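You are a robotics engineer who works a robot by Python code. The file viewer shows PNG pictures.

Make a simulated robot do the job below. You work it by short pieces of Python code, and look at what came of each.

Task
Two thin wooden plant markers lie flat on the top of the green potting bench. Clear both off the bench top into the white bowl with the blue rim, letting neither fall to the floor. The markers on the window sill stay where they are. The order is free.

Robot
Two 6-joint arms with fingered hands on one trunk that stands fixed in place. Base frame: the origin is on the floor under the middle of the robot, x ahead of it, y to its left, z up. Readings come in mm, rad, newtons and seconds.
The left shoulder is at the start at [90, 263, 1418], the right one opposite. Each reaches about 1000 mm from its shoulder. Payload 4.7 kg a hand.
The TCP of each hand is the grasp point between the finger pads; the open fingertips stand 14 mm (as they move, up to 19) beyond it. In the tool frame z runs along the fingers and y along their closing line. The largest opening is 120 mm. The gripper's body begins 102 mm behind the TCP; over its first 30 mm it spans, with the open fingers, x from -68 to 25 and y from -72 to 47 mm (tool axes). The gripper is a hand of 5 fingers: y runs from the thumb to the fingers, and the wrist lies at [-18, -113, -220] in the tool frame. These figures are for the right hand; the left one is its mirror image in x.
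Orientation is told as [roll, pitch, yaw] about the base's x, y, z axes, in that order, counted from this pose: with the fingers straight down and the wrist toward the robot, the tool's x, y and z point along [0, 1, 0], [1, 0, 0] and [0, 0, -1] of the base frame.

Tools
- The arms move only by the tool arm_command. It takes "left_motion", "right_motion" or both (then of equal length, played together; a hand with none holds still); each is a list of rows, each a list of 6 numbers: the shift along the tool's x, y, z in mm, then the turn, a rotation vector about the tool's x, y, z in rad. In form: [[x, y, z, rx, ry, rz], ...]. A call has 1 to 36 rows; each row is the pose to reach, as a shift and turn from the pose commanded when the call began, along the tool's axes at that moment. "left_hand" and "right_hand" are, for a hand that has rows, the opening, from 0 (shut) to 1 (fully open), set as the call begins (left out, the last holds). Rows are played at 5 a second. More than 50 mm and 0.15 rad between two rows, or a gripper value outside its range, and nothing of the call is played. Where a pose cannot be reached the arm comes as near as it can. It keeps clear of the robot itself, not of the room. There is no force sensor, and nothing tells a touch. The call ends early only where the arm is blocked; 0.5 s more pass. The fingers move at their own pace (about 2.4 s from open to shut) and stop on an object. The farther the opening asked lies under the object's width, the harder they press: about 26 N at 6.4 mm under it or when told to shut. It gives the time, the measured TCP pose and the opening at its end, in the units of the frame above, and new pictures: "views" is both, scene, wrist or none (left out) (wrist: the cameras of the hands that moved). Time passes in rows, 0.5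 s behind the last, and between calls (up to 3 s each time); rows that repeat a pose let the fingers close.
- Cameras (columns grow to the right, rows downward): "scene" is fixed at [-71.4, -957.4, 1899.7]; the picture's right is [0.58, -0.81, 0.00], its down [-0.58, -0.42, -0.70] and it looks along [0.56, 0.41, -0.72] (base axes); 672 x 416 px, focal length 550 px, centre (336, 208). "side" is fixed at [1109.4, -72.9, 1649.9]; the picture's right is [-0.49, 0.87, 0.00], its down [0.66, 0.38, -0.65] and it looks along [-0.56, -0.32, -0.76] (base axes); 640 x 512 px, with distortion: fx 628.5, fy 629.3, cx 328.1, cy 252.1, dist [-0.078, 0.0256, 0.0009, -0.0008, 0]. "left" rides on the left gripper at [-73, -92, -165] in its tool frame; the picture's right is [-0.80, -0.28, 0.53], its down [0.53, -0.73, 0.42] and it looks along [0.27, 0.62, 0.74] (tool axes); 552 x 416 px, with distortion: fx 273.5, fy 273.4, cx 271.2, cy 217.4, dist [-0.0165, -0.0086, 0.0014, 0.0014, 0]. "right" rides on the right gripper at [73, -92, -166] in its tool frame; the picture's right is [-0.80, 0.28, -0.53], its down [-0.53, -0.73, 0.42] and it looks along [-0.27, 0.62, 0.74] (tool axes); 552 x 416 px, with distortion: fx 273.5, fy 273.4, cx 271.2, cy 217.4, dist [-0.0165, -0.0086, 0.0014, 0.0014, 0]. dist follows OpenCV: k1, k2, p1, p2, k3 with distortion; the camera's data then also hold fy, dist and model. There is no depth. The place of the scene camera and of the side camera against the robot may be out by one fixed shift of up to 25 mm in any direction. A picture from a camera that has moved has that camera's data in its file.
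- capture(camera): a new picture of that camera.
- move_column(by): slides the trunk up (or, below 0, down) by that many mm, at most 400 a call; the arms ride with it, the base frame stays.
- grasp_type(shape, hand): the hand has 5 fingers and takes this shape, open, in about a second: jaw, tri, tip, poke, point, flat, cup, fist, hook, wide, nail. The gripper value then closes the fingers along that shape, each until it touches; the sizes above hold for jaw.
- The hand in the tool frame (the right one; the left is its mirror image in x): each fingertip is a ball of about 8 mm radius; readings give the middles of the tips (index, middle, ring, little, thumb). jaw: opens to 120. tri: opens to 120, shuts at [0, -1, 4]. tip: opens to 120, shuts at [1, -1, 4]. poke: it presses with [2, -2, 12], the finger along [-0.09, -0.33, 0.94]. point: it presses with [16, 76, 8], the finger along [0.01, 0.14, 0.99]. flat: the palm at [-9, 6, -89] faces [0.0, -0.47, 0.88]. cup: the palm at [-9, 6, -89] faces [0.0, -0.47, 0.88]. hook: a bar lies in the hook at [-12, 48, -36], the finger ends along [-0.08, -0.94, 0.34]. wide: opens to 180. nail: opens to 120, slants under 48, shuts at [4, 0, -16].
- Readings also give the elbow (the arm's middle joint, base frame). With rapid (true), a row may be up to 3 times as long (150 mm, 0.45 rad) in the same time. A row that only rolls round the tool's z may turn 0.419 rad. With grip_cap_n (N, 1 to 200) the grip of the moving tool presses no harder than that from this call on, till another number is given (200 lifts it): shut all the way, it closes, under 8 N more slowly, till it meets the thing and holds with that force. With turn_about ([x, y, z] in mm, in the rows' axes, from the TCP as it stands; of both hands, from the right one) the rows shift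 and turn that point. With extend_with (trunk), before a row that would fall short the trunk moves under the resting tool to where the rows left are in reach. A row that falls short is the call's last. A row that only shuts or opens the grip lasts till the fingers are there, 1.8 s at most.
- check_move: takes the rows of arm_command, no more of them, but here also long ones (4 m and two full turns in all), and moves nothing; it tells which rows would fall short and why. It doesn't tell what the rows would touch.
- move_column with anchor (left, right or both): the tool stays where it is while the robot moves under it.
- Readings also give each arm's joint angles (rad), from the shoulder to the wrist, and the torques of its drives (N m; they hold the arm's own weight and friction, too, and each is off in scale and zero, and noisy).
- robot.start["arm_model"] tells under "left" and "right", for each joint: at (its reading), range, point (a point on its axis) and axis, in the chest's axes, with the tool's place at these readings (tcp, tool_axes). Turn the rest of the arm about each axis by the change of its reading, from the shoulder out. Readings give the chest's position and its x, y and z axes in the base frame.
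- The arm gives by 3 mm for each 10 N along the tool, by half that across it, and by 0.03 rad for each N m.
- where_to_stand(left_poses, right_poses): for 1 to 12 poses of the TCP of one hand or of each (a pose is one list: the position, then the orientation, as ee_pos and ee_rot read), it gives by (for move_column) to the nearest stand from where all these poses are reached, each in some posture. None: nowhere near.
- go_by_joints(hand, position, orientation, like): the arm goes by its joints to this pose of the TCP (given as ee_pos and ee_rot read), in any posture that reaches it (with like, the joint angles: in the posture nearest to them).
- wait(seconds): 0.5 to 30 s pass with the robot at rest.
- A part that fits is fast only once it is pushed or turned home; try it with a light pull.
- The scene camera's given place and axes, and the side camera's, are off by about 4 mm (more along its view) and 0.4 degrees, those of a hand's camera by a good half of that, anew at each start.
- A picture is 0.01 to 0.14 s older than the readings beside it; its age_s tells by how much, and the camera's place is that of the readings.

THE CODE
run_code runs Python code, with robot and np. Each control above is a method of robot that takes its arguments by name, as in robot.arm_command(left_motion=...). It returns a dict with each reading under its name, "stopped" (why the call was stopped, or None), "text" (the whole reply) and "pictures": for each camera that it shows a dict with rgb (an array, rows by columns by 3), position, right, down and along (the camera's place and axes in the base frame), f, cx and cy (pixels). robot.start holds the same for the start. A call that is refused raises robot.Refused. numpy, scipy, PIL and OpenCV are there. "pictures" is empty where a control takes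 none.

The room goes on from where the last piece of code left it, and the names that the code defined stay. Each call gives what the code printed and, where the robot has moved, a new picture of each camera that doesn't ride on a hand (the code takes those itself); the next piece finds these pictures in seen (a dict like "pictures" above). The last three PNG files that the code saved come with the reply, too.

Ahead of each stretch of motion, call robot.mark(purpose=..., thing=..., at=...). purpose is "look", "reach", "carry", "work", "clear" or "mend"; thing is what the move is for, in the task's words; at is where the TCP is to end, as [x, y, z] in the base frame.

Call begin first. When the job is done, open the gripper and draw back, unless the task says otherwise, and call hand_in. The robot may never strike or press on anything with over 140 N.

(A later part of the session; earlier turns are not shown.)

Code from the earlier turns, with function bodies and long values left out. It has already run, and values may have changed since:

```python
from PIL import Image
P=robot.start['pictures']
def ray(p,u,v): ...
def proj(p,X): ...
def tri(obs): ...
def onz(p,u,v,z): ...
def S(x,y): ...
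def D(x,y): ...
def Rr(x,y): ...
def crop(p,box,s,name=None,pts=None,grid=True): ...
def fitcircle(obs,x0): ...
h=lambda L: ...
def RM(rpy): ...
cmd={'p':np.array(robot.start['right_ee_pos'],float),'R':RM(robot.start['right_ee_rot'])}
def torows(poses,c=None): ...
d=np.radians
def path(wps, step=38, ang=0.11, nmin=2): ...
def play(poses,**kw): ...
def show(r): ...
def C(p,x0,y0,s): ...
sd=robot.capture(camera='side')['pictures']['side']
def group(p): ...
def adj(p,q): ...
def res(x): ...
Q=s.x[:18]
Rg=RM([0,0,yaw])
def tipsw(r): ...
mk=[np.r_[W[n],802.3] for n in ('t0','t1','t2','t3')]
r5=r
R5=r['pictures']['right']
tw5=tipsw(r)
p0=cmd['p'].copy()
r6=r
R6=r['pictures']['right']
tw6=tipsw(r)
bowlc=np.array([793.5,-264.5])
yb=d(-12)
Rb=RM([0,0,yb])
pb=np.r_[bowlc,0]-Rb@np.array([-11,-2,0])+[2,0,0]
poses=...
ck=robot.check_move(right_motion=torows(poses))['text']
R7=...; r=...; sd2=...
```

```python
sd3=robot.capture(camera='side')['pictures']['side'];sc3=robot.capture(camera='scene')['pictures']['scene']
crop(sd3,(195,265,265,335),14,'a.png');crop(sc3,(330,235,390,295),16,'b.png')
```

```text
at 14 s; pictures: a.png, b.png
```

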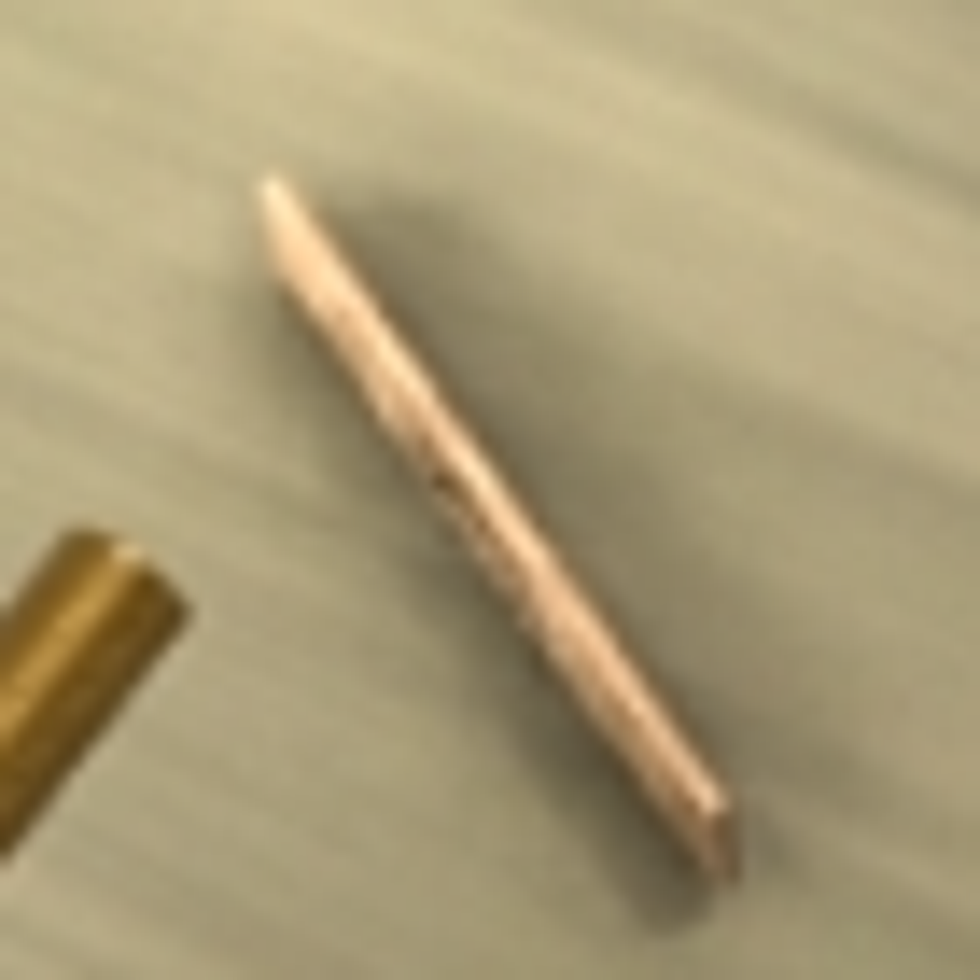

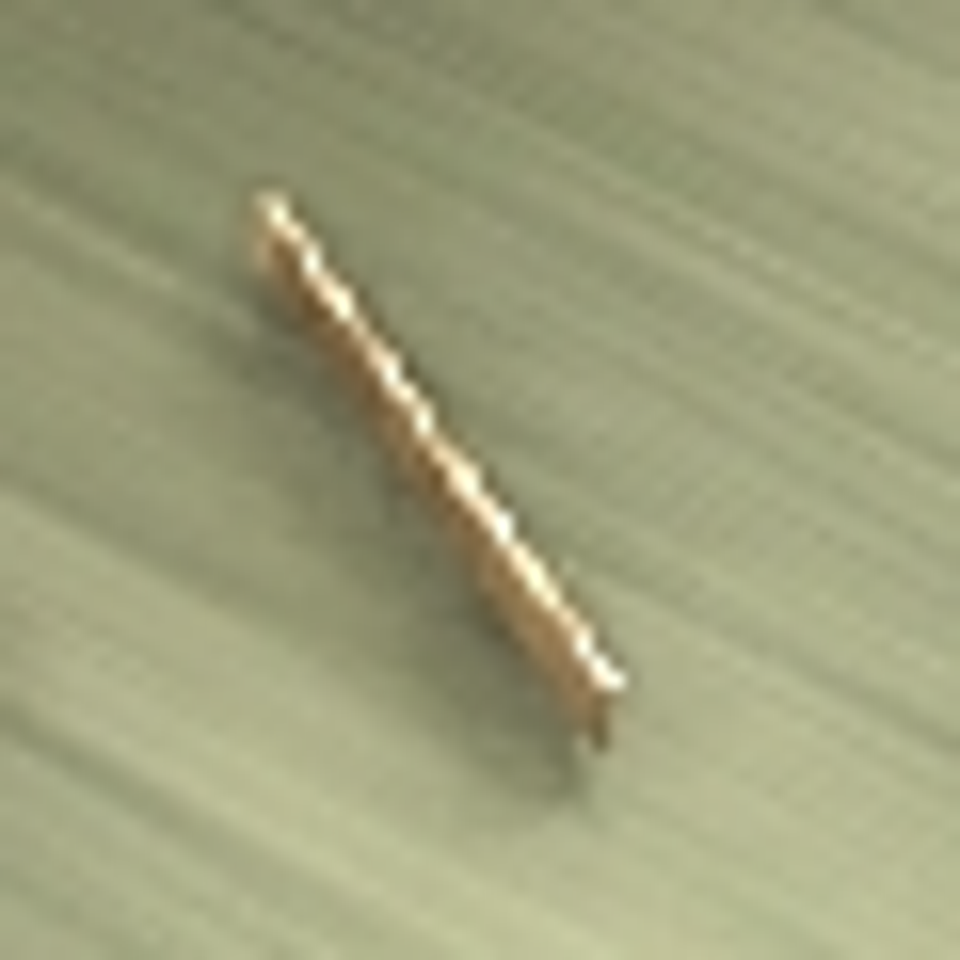

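```python
a=C(adj(sd3,Q),195,265,14);b=C(adj(sc3,Q),330,235,16)
e0=tri([a(720,803),b(268,203)]);e1=tri([a(270,182),b(613,685)]);print(e0,e1)
print(tri([a(722,880),b(262,265)]),tri([a(280,280),b(598,748)]))
ea=e0[0]-e1[0];ec=(e0[0]+e1[0])/2;print(ec,np.linalg.norm(ea),np.degrees(np.arctan2(ea[1],ea[0]))-90)
crop(R5,(225,215,315,305),11,'a.png');crop(R6,(225,215,315,305),11,'b.png');crop(R7,(225,215,315,305),11,'c.png')
```

```text
(array([ 692.7, -466.2,  816.7]), [0.0, 0.0]) (array([ 645. , -563.3,  816.2]), [0.1, 0.1])
(array([ 692.9, -466.5,  801.3]), [1.0, 1.0]) (array([ 646. , -562.4,  798.7]), [1.3, 1.3])
[ 668.85 -514.75  816.45] 108.18479560455802 -26.162400405303387
at 14 s; pictures: a.png, b.png, c.png
```

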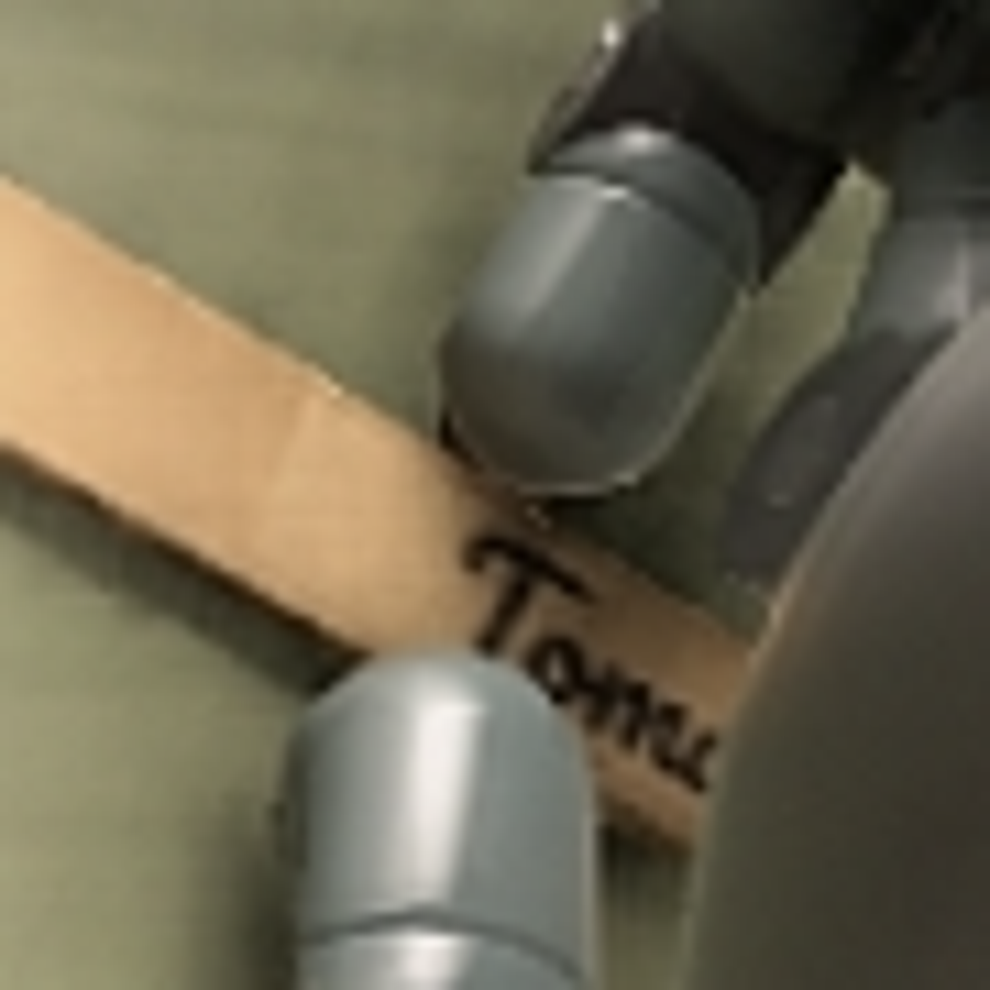

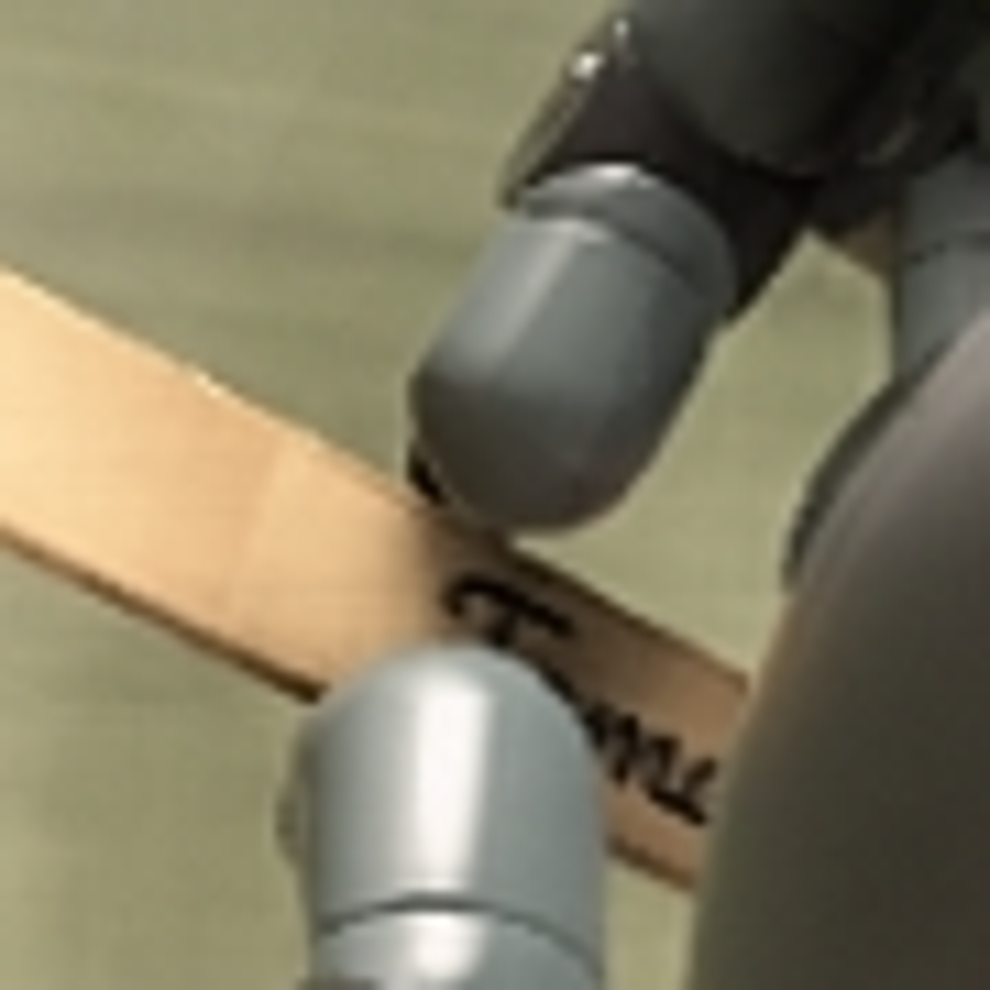

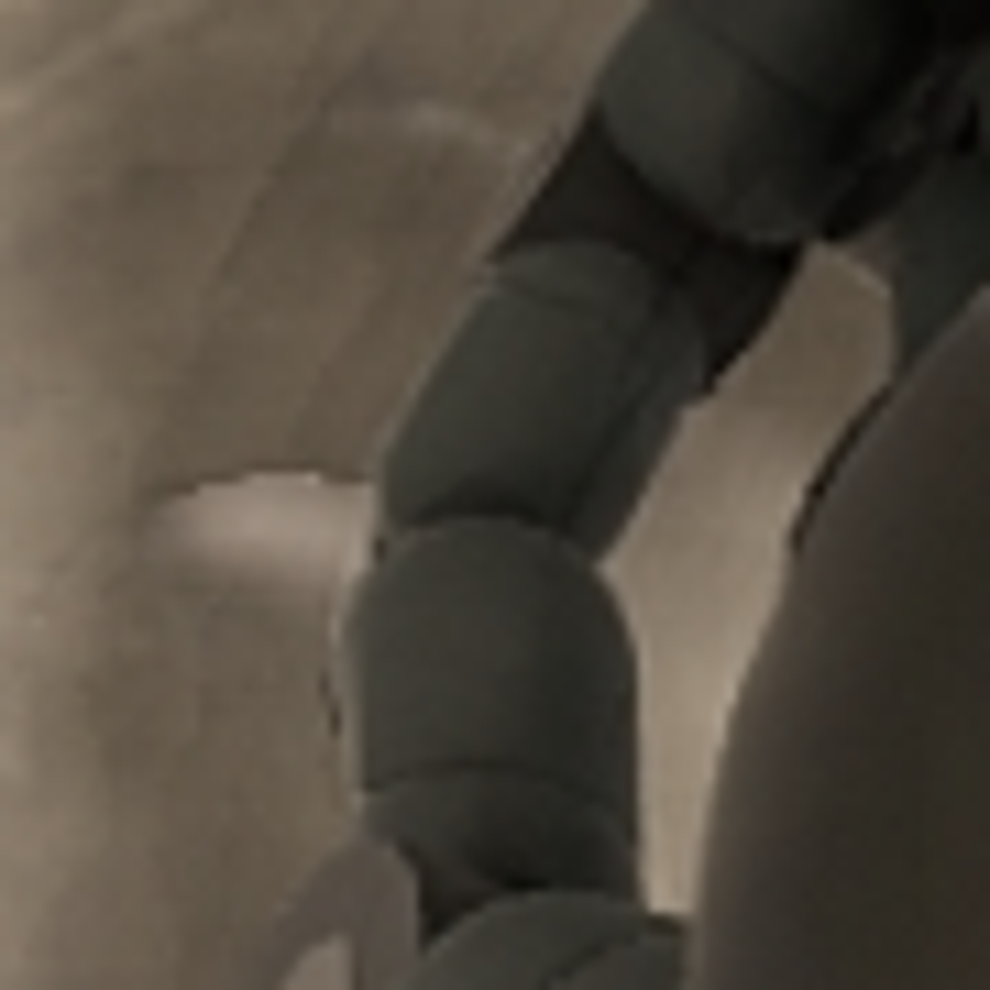

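```python
robot.mark(purpose='mend',thing='the wooden plant marker (Tomato) that slipped back onto the bench',at=[669,-515,814])
r=play(path([([795,-258,875],[0,0,yb]),([735,-315,897],[0,0,d(-16)])],step=36))
r=robot.grasp_type(shape='tri',hand='right');show(r)
yaw=d(-26.2);Rg=RM([0,0,yaw])
r=play(path([([685,-400,893],[0,0,d(-21)]),([671,-490,872],[0,0,yaw]),([671,-514,843],[0,0,yaw])],step=28),right_hand=20/120,grip_cap_n=12,views='wrist')
r8=r;R8=r['pictures']['right'];tw8=tipsw(r);print(tw8)
edge=[e0[0],ec,e1[0]]
crop(R8,(165,185,335,355),6,'a.png',pts=proj(adj(R8,Q),np.r_[tw8[[0,1,4]],edge]))
sd2=robot.capture(camera='side')['pictures']['side']
crop(sd2,(165,220,295,340),8,'b.png',pts=proj(adj(sd2,Q),np.r_[tw8[[0,1,4]],edge]))
```

```text
cmd [ 735. -315.  897.] meas [732.5, -314.0, 897.2] [-0.001, 0.005, -0.279] gap 0.0
 tips [[4.9, 5.1, -14.8], [-9.7, -3.2, -67.9], [-29.9, -6.6, -76.1], [-43.1, -8.2, -83.2], [3.2, -8.3, -16.6]] 
 tq [23.03, 6.85, 1.15, 9.21, -0.26, 1.01, -0.08] q [0.459, 0.188, 0.0, 1.452, -0.033, -1.293, 0.391] chest [6.8, -2.3, 1410.6] t 15.4
cmd [ 735. -315.  897.] meas [732.5, -314.1, 897.5] [-0.001, 0.008, -0.28] gap 115.6
 tips [[10.0, 66.8, 4.0], [-9.0, 63.0, 5.1], [-30.1, -7.5, -69.1], [-43.5, -9.0, -76.1], [-0.4, -66.6, 2.7]] 
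 tq [22.6, 6.07, 1.19, 9.87, -0.34, 1.14, -0.06] q [0.459, 0.188, 0.0, 1.452, -0.033, -1.295, 0.391] chest [6.7, -2.3, 1410.6] t 16.3
cmd [ 671. -514.  843.] meas [668.2, -513.5, 844.2] [-0.001, 0.0, -0.458] gap 18.4
 tips [[10.2, 17.6, 5.1], [-10.2, 17.8, 3.6], [-30.0, -8.0, -66.1], [-42.1, -10.6, -74.1], [0.5, -19.3, 4.0]] 
 tq [18.37, 14.2, 1.05, 8.59, -0.48, 1.13, 0.01] q [0.291, 0.492, 0.0, 1.379, 0.185, -1.1, 0.51] chest [7.1, -1.8, 1409.9] t 19.2
[[ 688.49384431 -512.13773526  839.08980255]
 [ 679.65393542 -530.52235919  840.6102018 ]
 [ 647.78907081 -536.81161602  910.32996695]
 [ 640.11049347 -546.50778886  918.34206294]
 [ 651.10839383 -504.52152495  840.199502  ]]
at 19 s; pictures: scene, side, a.png, b.png
```

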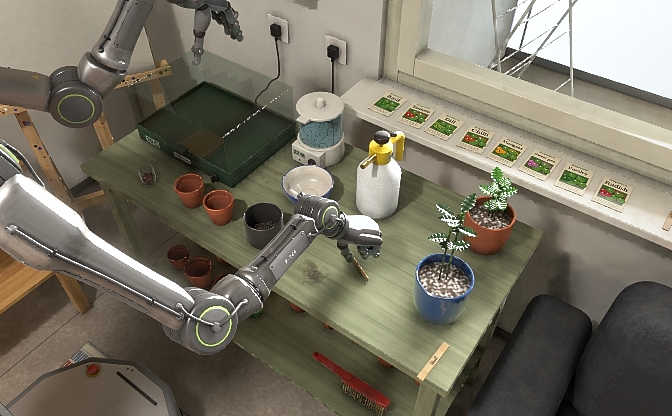

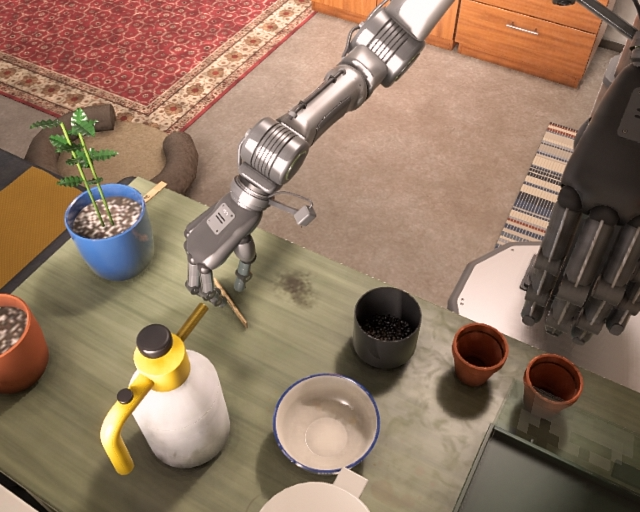

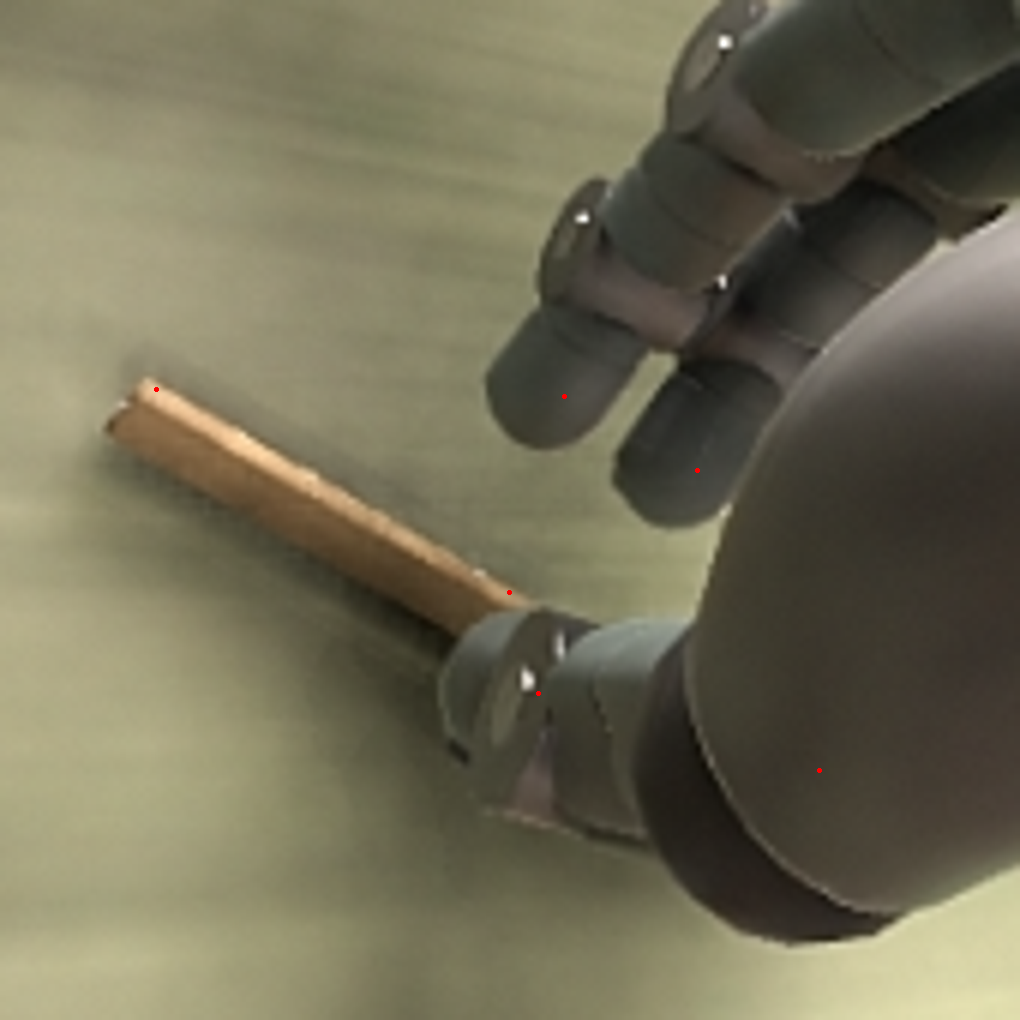

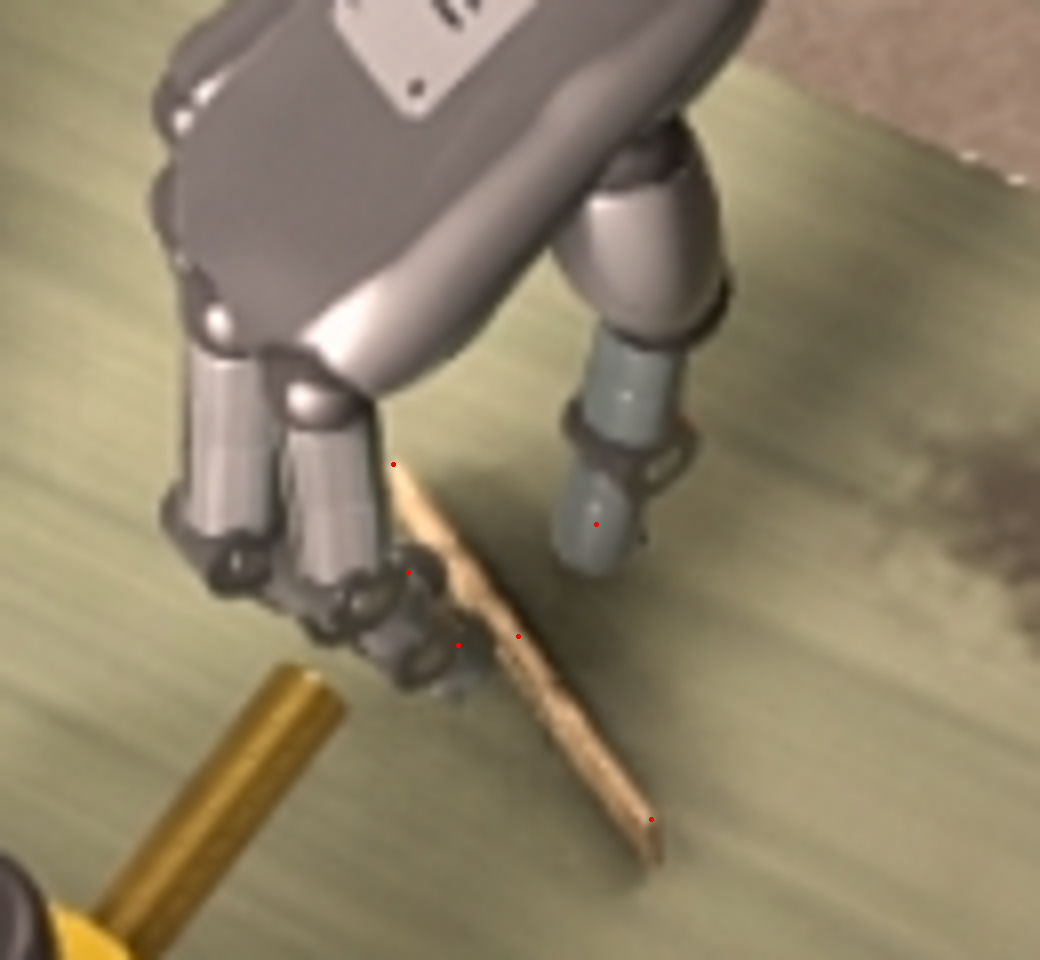

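```python
p0=cmd['p']+Rg@np.array([0,1.5,0])
r=play([(np.r_[p0[:2],z],Rg) for z in (832,821,815.5,814)],views='wrist')
crop(r['pictures']['right'],(165,185,335,355),6,'a.png')
r=play([(cmd['p'].copy(),Rg)]*2,right_hand=0,grip_cap_n=12,views='wrist')
r9=r;print(tipsw(r))
crop(r['pictures']['right'],(165,185,335,355),6,'b.png')
sd2=robot.capture(camera='side')['pictures']['side']
crop(sd2,(165,220,295,340),8,'c.png')
```

```text
cmd [ 672.3 -514.7  814. ] meas [669.9, -515.5, 816.0] [-0.002, 0.0, -0.458] gap 18.4
 tips [[10.2, 17.6, 5.1], [-10.2, 17.8, 3.6], [-30.0, -8.0, -66.1], [-42.1, -10.6, -74.1], [0.5, -19.3, 4.0]] 
 tq [19.05, 13.96, 1.14, 8.31, -0.41, 1.09, -0.08] q [0.295, 0.469, 0.0, 1.293, 0.168, -1.019, 0.497] chest [7.1, -1.8, 1410.0] t 20.2
cmd [ 672.3 -514.7  814. ] meas [670.4, -514.3, 814.7] [-0.002, 0.0, -0.458] gap 2.0
 tips [[10.3, 8.4, 3.9], [-10.8, 6.8, 3.9], [-28.5, -8.1, -71.9], [-41.6, -8.3, -78.3], [-0.3, -8.2, 2.9]] 
 tq [19.27, 13.82, 1.28, 8.47, -0.33, 1.11, -0.09] q [0.295, 0.468, 0.0, 1.293, 0.166, -1.018, 0.499] chest [7.1, -1.8, 1409.9] t 21.8
[[ 682.48502402 -508.78264997  810.77940781]
 [ 671.72046799 -527.00056842  810.82160779]
 [ 650.59698361 -536.15226289  886.65685616]
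 [ 644.63103505 -547.80222323  893.08304334]
 [ 662.9098927  -510.94861134  811.8006058 ]]
at 22 s; pictures: scene, side, a.png, b.png, c.png
```

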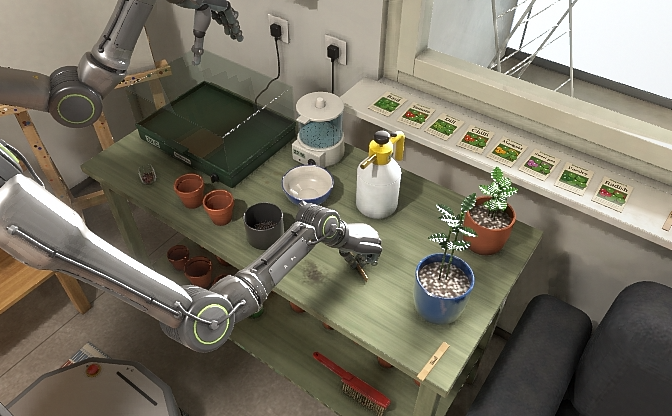

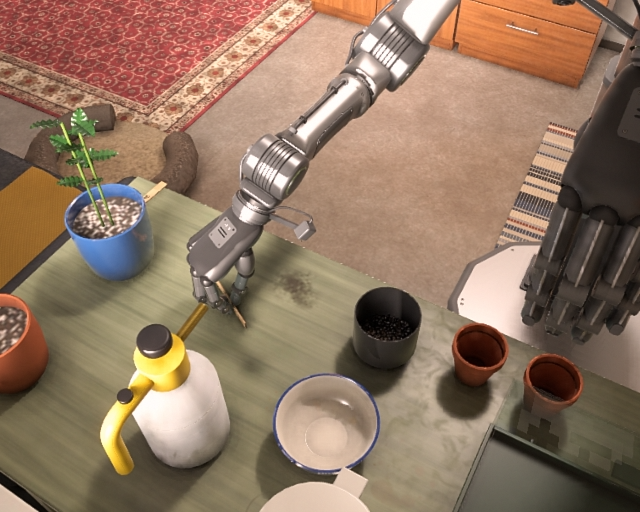

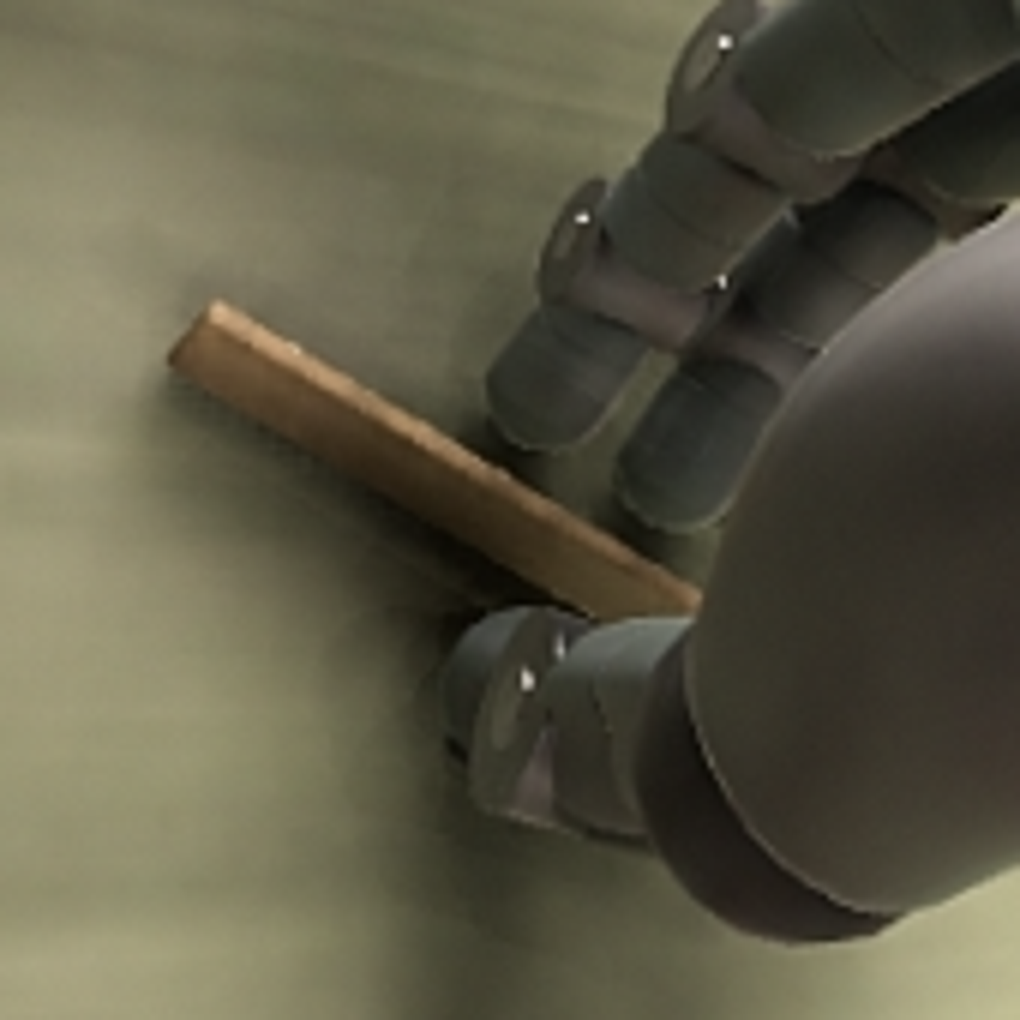

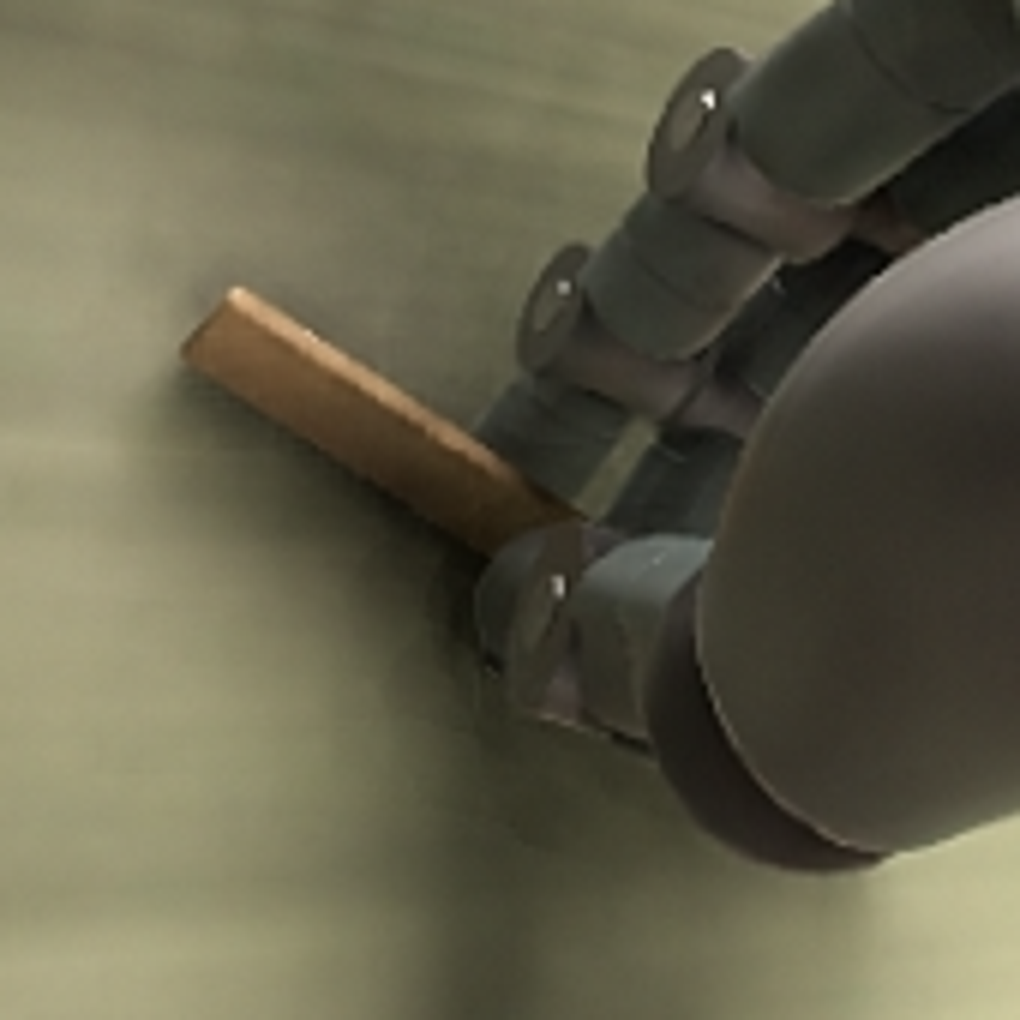

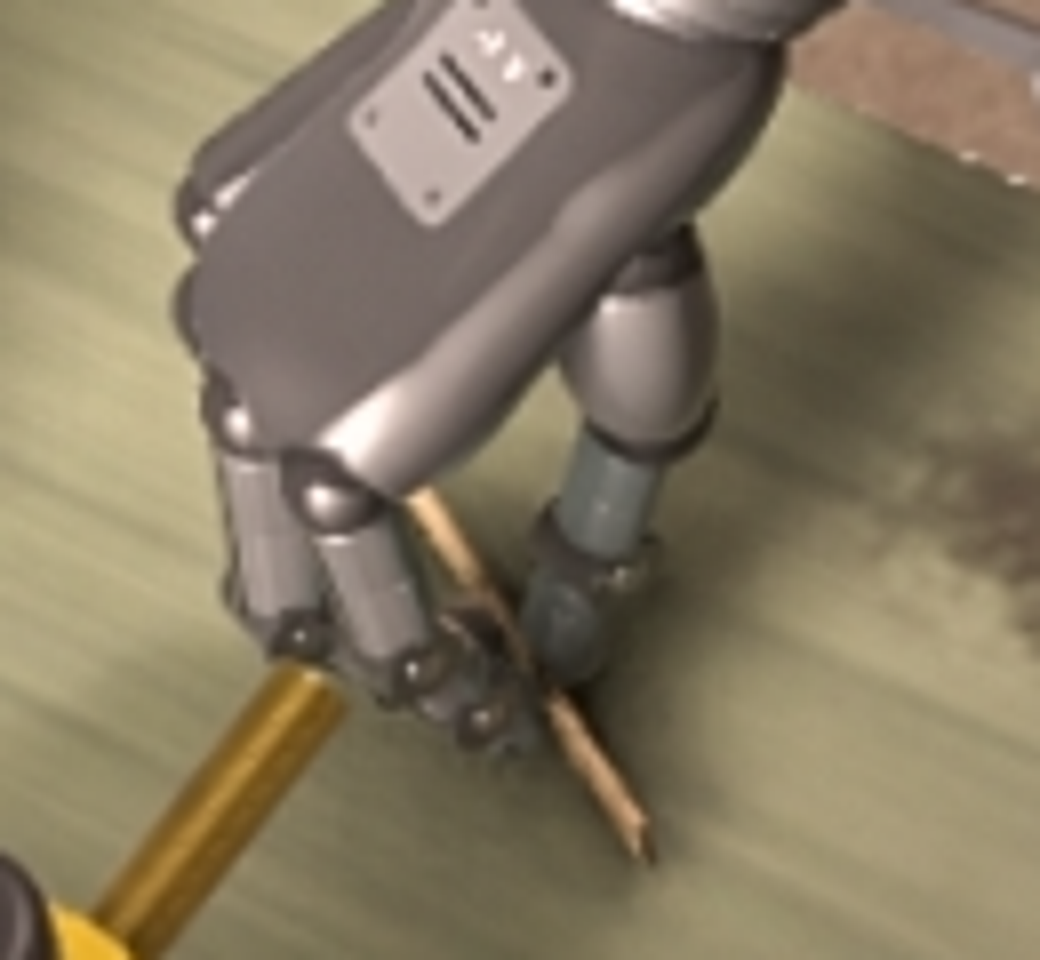

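```python
robot.mark(purpose='carry',thing='the wooden plant marker (Tomato) into the white bowl with the blue rim',at=[794,-264,858])
p0=cmd['p'].copy()
r=play([(p0+dv,Rg) for dv in ([0,0,5],[0,0,14],[0,1,28],[0,5,44],[0,12,56])],views='wrist')
crop(r['pictures']['right'],(165,185,335,355),6,'b.png')
```

```text
cmd [ 672.3 -502.7  870. ] meas [670.2, -501.6, 870.5] [-0.002, -0.002, -0.458] gap 1.4
 tips [[10.4, 7.3, 5.1], [-10.8, 6.8, 3.9], [-29.9, -4.8, -77.7], [-44.1, -6.9, -84.3], [-0.3, -8.2, 2.9]] 
 tq [19.35, 15.03, 1.33, 8.48, -0.36, 0.95, -0.11] q [0.298, 0.494, 0.0, 1.457, 0.178, -1.182, 0.525] chest [7.2, -1.8, 1409.9] t 23.5
at 23 s; pictures: scene, side, b.png
```

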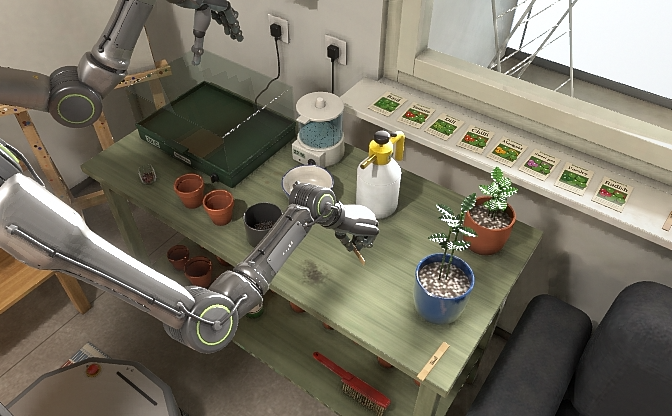

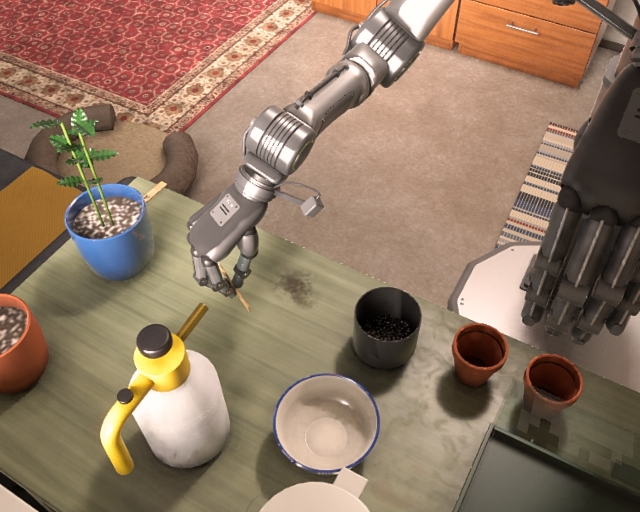

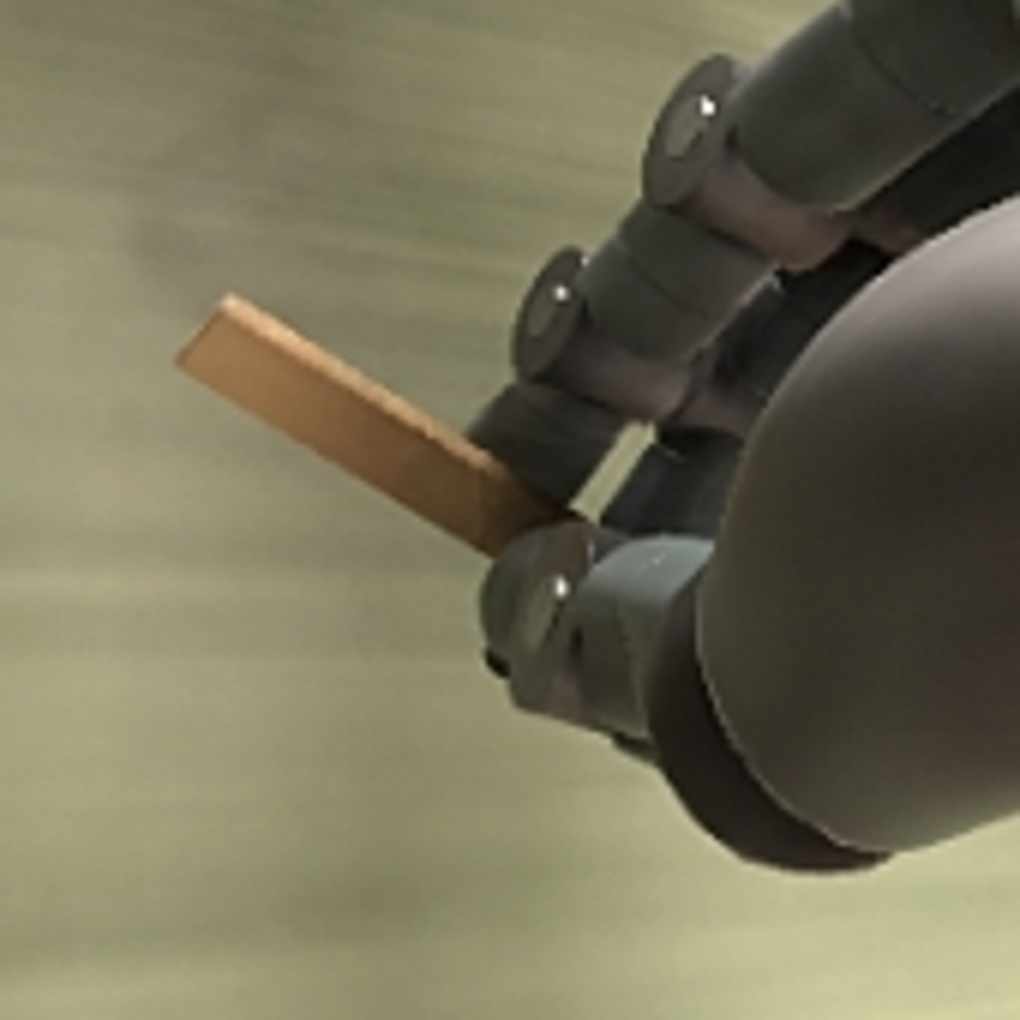

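```python
yb=d(-14);Rb=RM([0,0,yb])
pb=np.array([796,-264.5,856.])
poses=path([([680,-435,895],[0,0,d(-23)]),([703,-362,905],[0,0,d(-19)]),([pb[0]-22,pb[1]-14,900],[0,0,yb]),([pb[0],pb[1],880],[0,0,yb]),(pb,[0,0,yb])],step=36)
r=play(poses,views='wrist');r10=r;R10=r['pictures']['right']
Image.fromarray(R10['rgb']).resize((1104,832),Image.BICUBIC).save('a.png')
sd2=robot.capture(camera='side')['pictures']['side']
crop(sd2,(250,340,410,500),6,'b.png')
```

```text
cmd [ 796.  -264.5  856. ] meas [793.6, -262.4, 856.0] [-0.004, 0.007, -0.245] gap 1.0
 tips [[10.4, 7.3, 5.1], [-10.8, 6.8, 3.9], [-29.9, -4.8, -77.7], [-44.1, -6.9, -84.3], [-0.3, -8.2, 2.9]] 
 tq [25.72, 4.63, 1.22, 9.93, -0.38, 1.15, -0.01] q [0.609, 0.113, 0.0, 1.089, -0.105, -1.077, 0.419] chest [8.0, -1.6, 1409.8] t 26.3
at 26 s; pictures: scene, side, a.png, b.png
```

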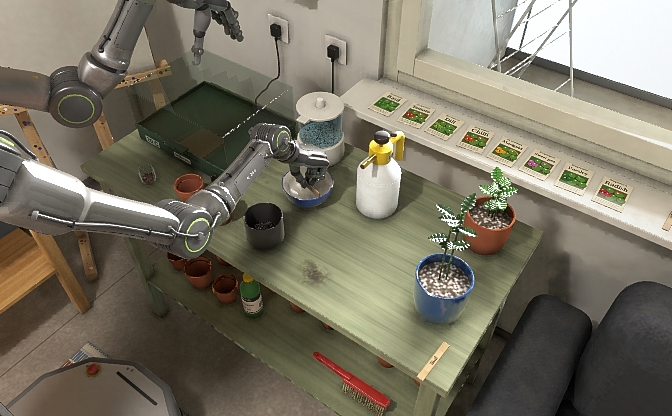

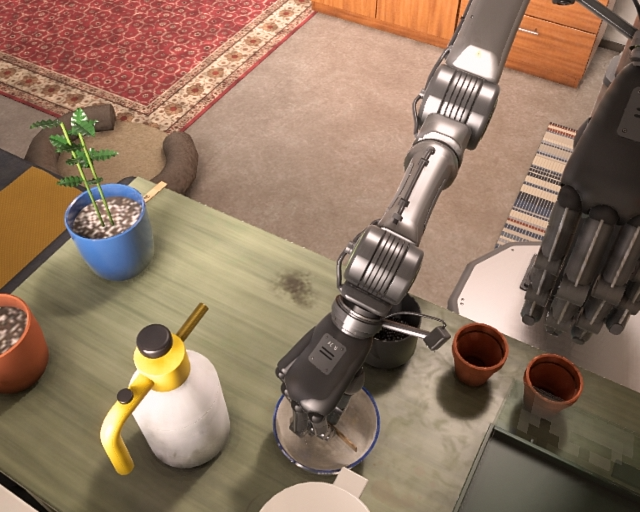

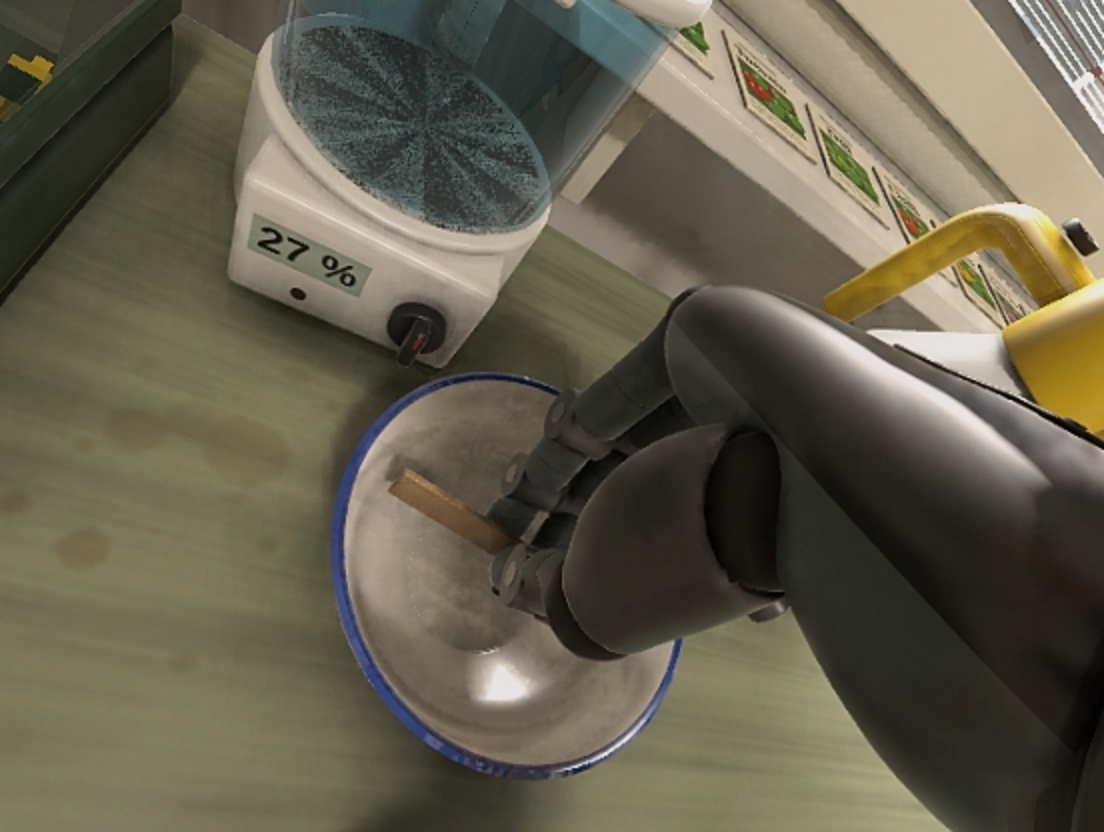

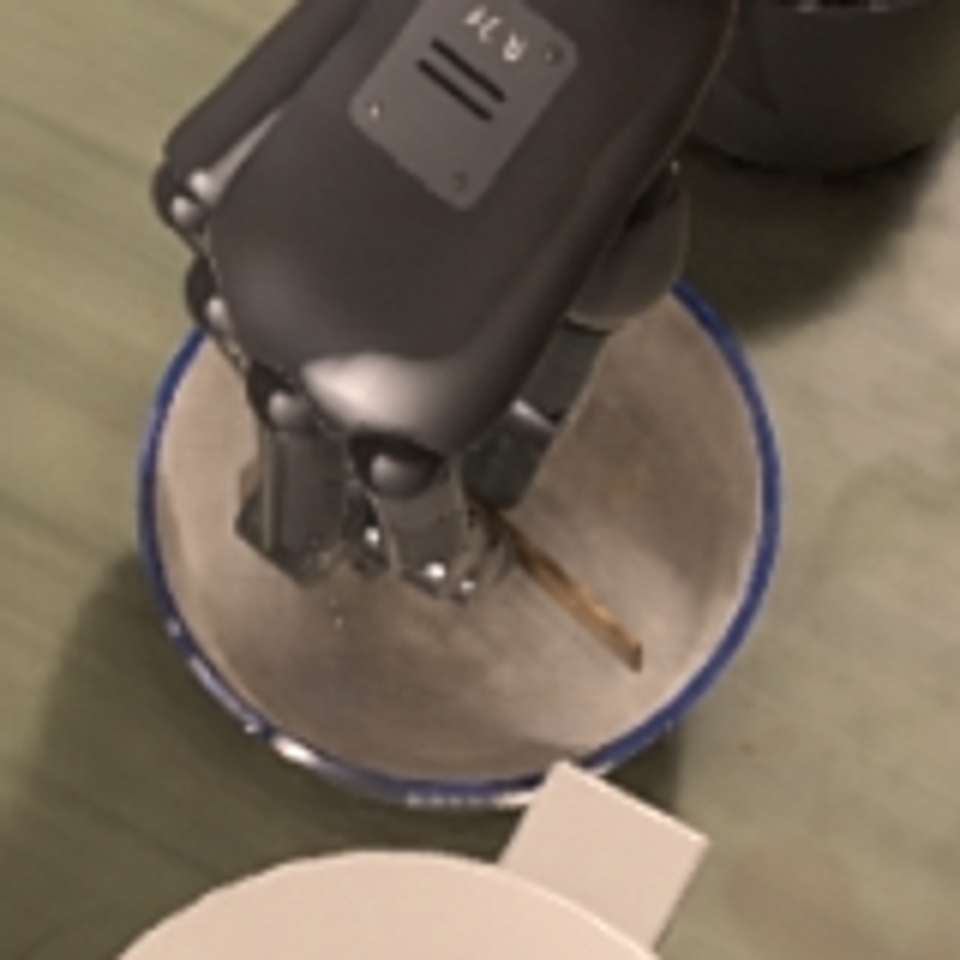

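```python
def totool(r,X): return ((np.array(X)-r['right_ee_pos'])@RM(r['right_ee_rot'])).round(1)
a6=C(adj(R6,Q),185,195,7);s6=C(adj(sd,Q),130,190,8);a5=C(adj(R5,Q),185,195,7)
for A,Bb in [((180,422),(713,660)),((247,292),(650,704))]:
    X,e=tri([a6(*A),s6(*Bb)]);print('lifted',totool(r6,X),e)
for A,Bb in [((205,372),(718,772)),((272,250),(654,806))]:
    X,e=tri([a5(*A),s6(*Bb)]);print('before',X,totool(r5,X),e)
pa=C(adj(P['scene'],Q),400,150,5);pb_=C(adj(P['side'],Q),10,90,5)
scp={'topR':(378,218),'topL':(183,272),'L2':(195,337),'R2':(385,430),'L3':(142,442),'R3':(352,478),'m3':(200,472),'m4':(250,485),'L2b':(275,385)}
sdp={'a':(100,187),'b':(345,90),'c':(440,158),'d':(425,232),'e':(198,235),'f':(235,310),'g':(540,318),'h':(280,360),'i':(237,465),'j':(465,447),'k':(375,388),'l':(400,292)}
for n,u in scp.items():
    print(n,[(m,tri([pa(*u),pb_(*v)])) for m,v in sdp.items() if tri([pa(*u),pb_(*v)])[1][0]<3])
```

```text
lifted [ 43.8 -12.7  -8.1] [0.7, 0.7]
lifted [44.   3.2 -5.9] [0.1, 0.1]
before [ 647.4 -552.2  802.4] [44.8 -7.4 -9.4] [0.3, 0.3]
before [ 661.  -559.2  801.9] [44.4  7.9 -8.8] [0.1, 0.1]
topR [('a', (array([ 738.1, -741.7, 1131.2]), [0.4, 0.4]))]
topL [('c', (array([ 675.8, -686.7, 1118.3]), [2.1, 2.1])), ('d', (array([ 690.1, -682.4, 1104.4]), [1.0, 1.0])), ('l', (array([ 702.9, -680. , 1093.4]), [1.6, 1.6]))]
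L2 [('c', (array([ 662.5, -703. , 1102.7]), [0.8, 0.8])), ('d', (array([ 676.9, -698.9, 1088.2]), [0.4, 0.4]))]
R2 [('e', (array([ 694.3, -778.8, 1068.5]), [0.8, 0.8]))]
L3 [('g', (array([ 653.7, -693.3, 1041.3]), [0.2, 0.2]))]
R3 [('i', (array([ 720.1, -764.8, 1004.6]), [1.3, 1.3]))]
m3 [('j', (array([ 682.5, -709.8, 1005.9]), [0.7, 0.7]))]
m4 [('d', (array([ 648.9, -741.9, 1051.5]), [1.8, 1.8])), ('l', (array([ 662.4, -740.3, 1038.5]), [1.0, 1.0]))]
L2b [('b', (array([ 655.3, -742.7, 1107. ]), [0.6, 0.6]))]
at 26 s; pictures: none, as the robot has not moved
```

```python
robot.mark(purpose='clear',thing='the wooden plant marker (Tomato) in the bowl',at=[725,-325,905])
p0=cmd['p'].copy()
poses=[(p0,Rb),(p0,Rb)]+path([([793,-266,888],[0,0,yb]),([725,-325,905],[0,0,d(-22)])],step=34)
r=play(poses,right_hand=0.22,views='wrist')
Image.fromarray(r['pictures']['right']['rgb']).resize((1104,832),Image.BICUBIC).save('a.png')
sd2=robot.capture(camera='side')['pictures']['side']
crop(sd2,(250,340,410,500),6,'b.png')
```

```text
cmd [ 725. -325.  905.] meas [721.7, -323.4, 904.5] [-0.003, 0.0, -0.386] gap 28.2
 tips [[9.9, 21.9, 4.8], [-10.7, 20.5, 5.6], [-29.7, -7.6, -65.7], [-43.7, -8.8, -73.4], [-0.1, -22.9, 3.2]] 
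 tq [22.62, 5.85, 1.2, 9.62, -0.53, 1.01, 0.0] q [0.442, 0.183, 0.0, 1.506, -0.103, -1.353, 0.485] chest [7.8, -1.8, 1409.7] t 29.3
at 29 s; pictures: scene, side, a.png, b.png
```

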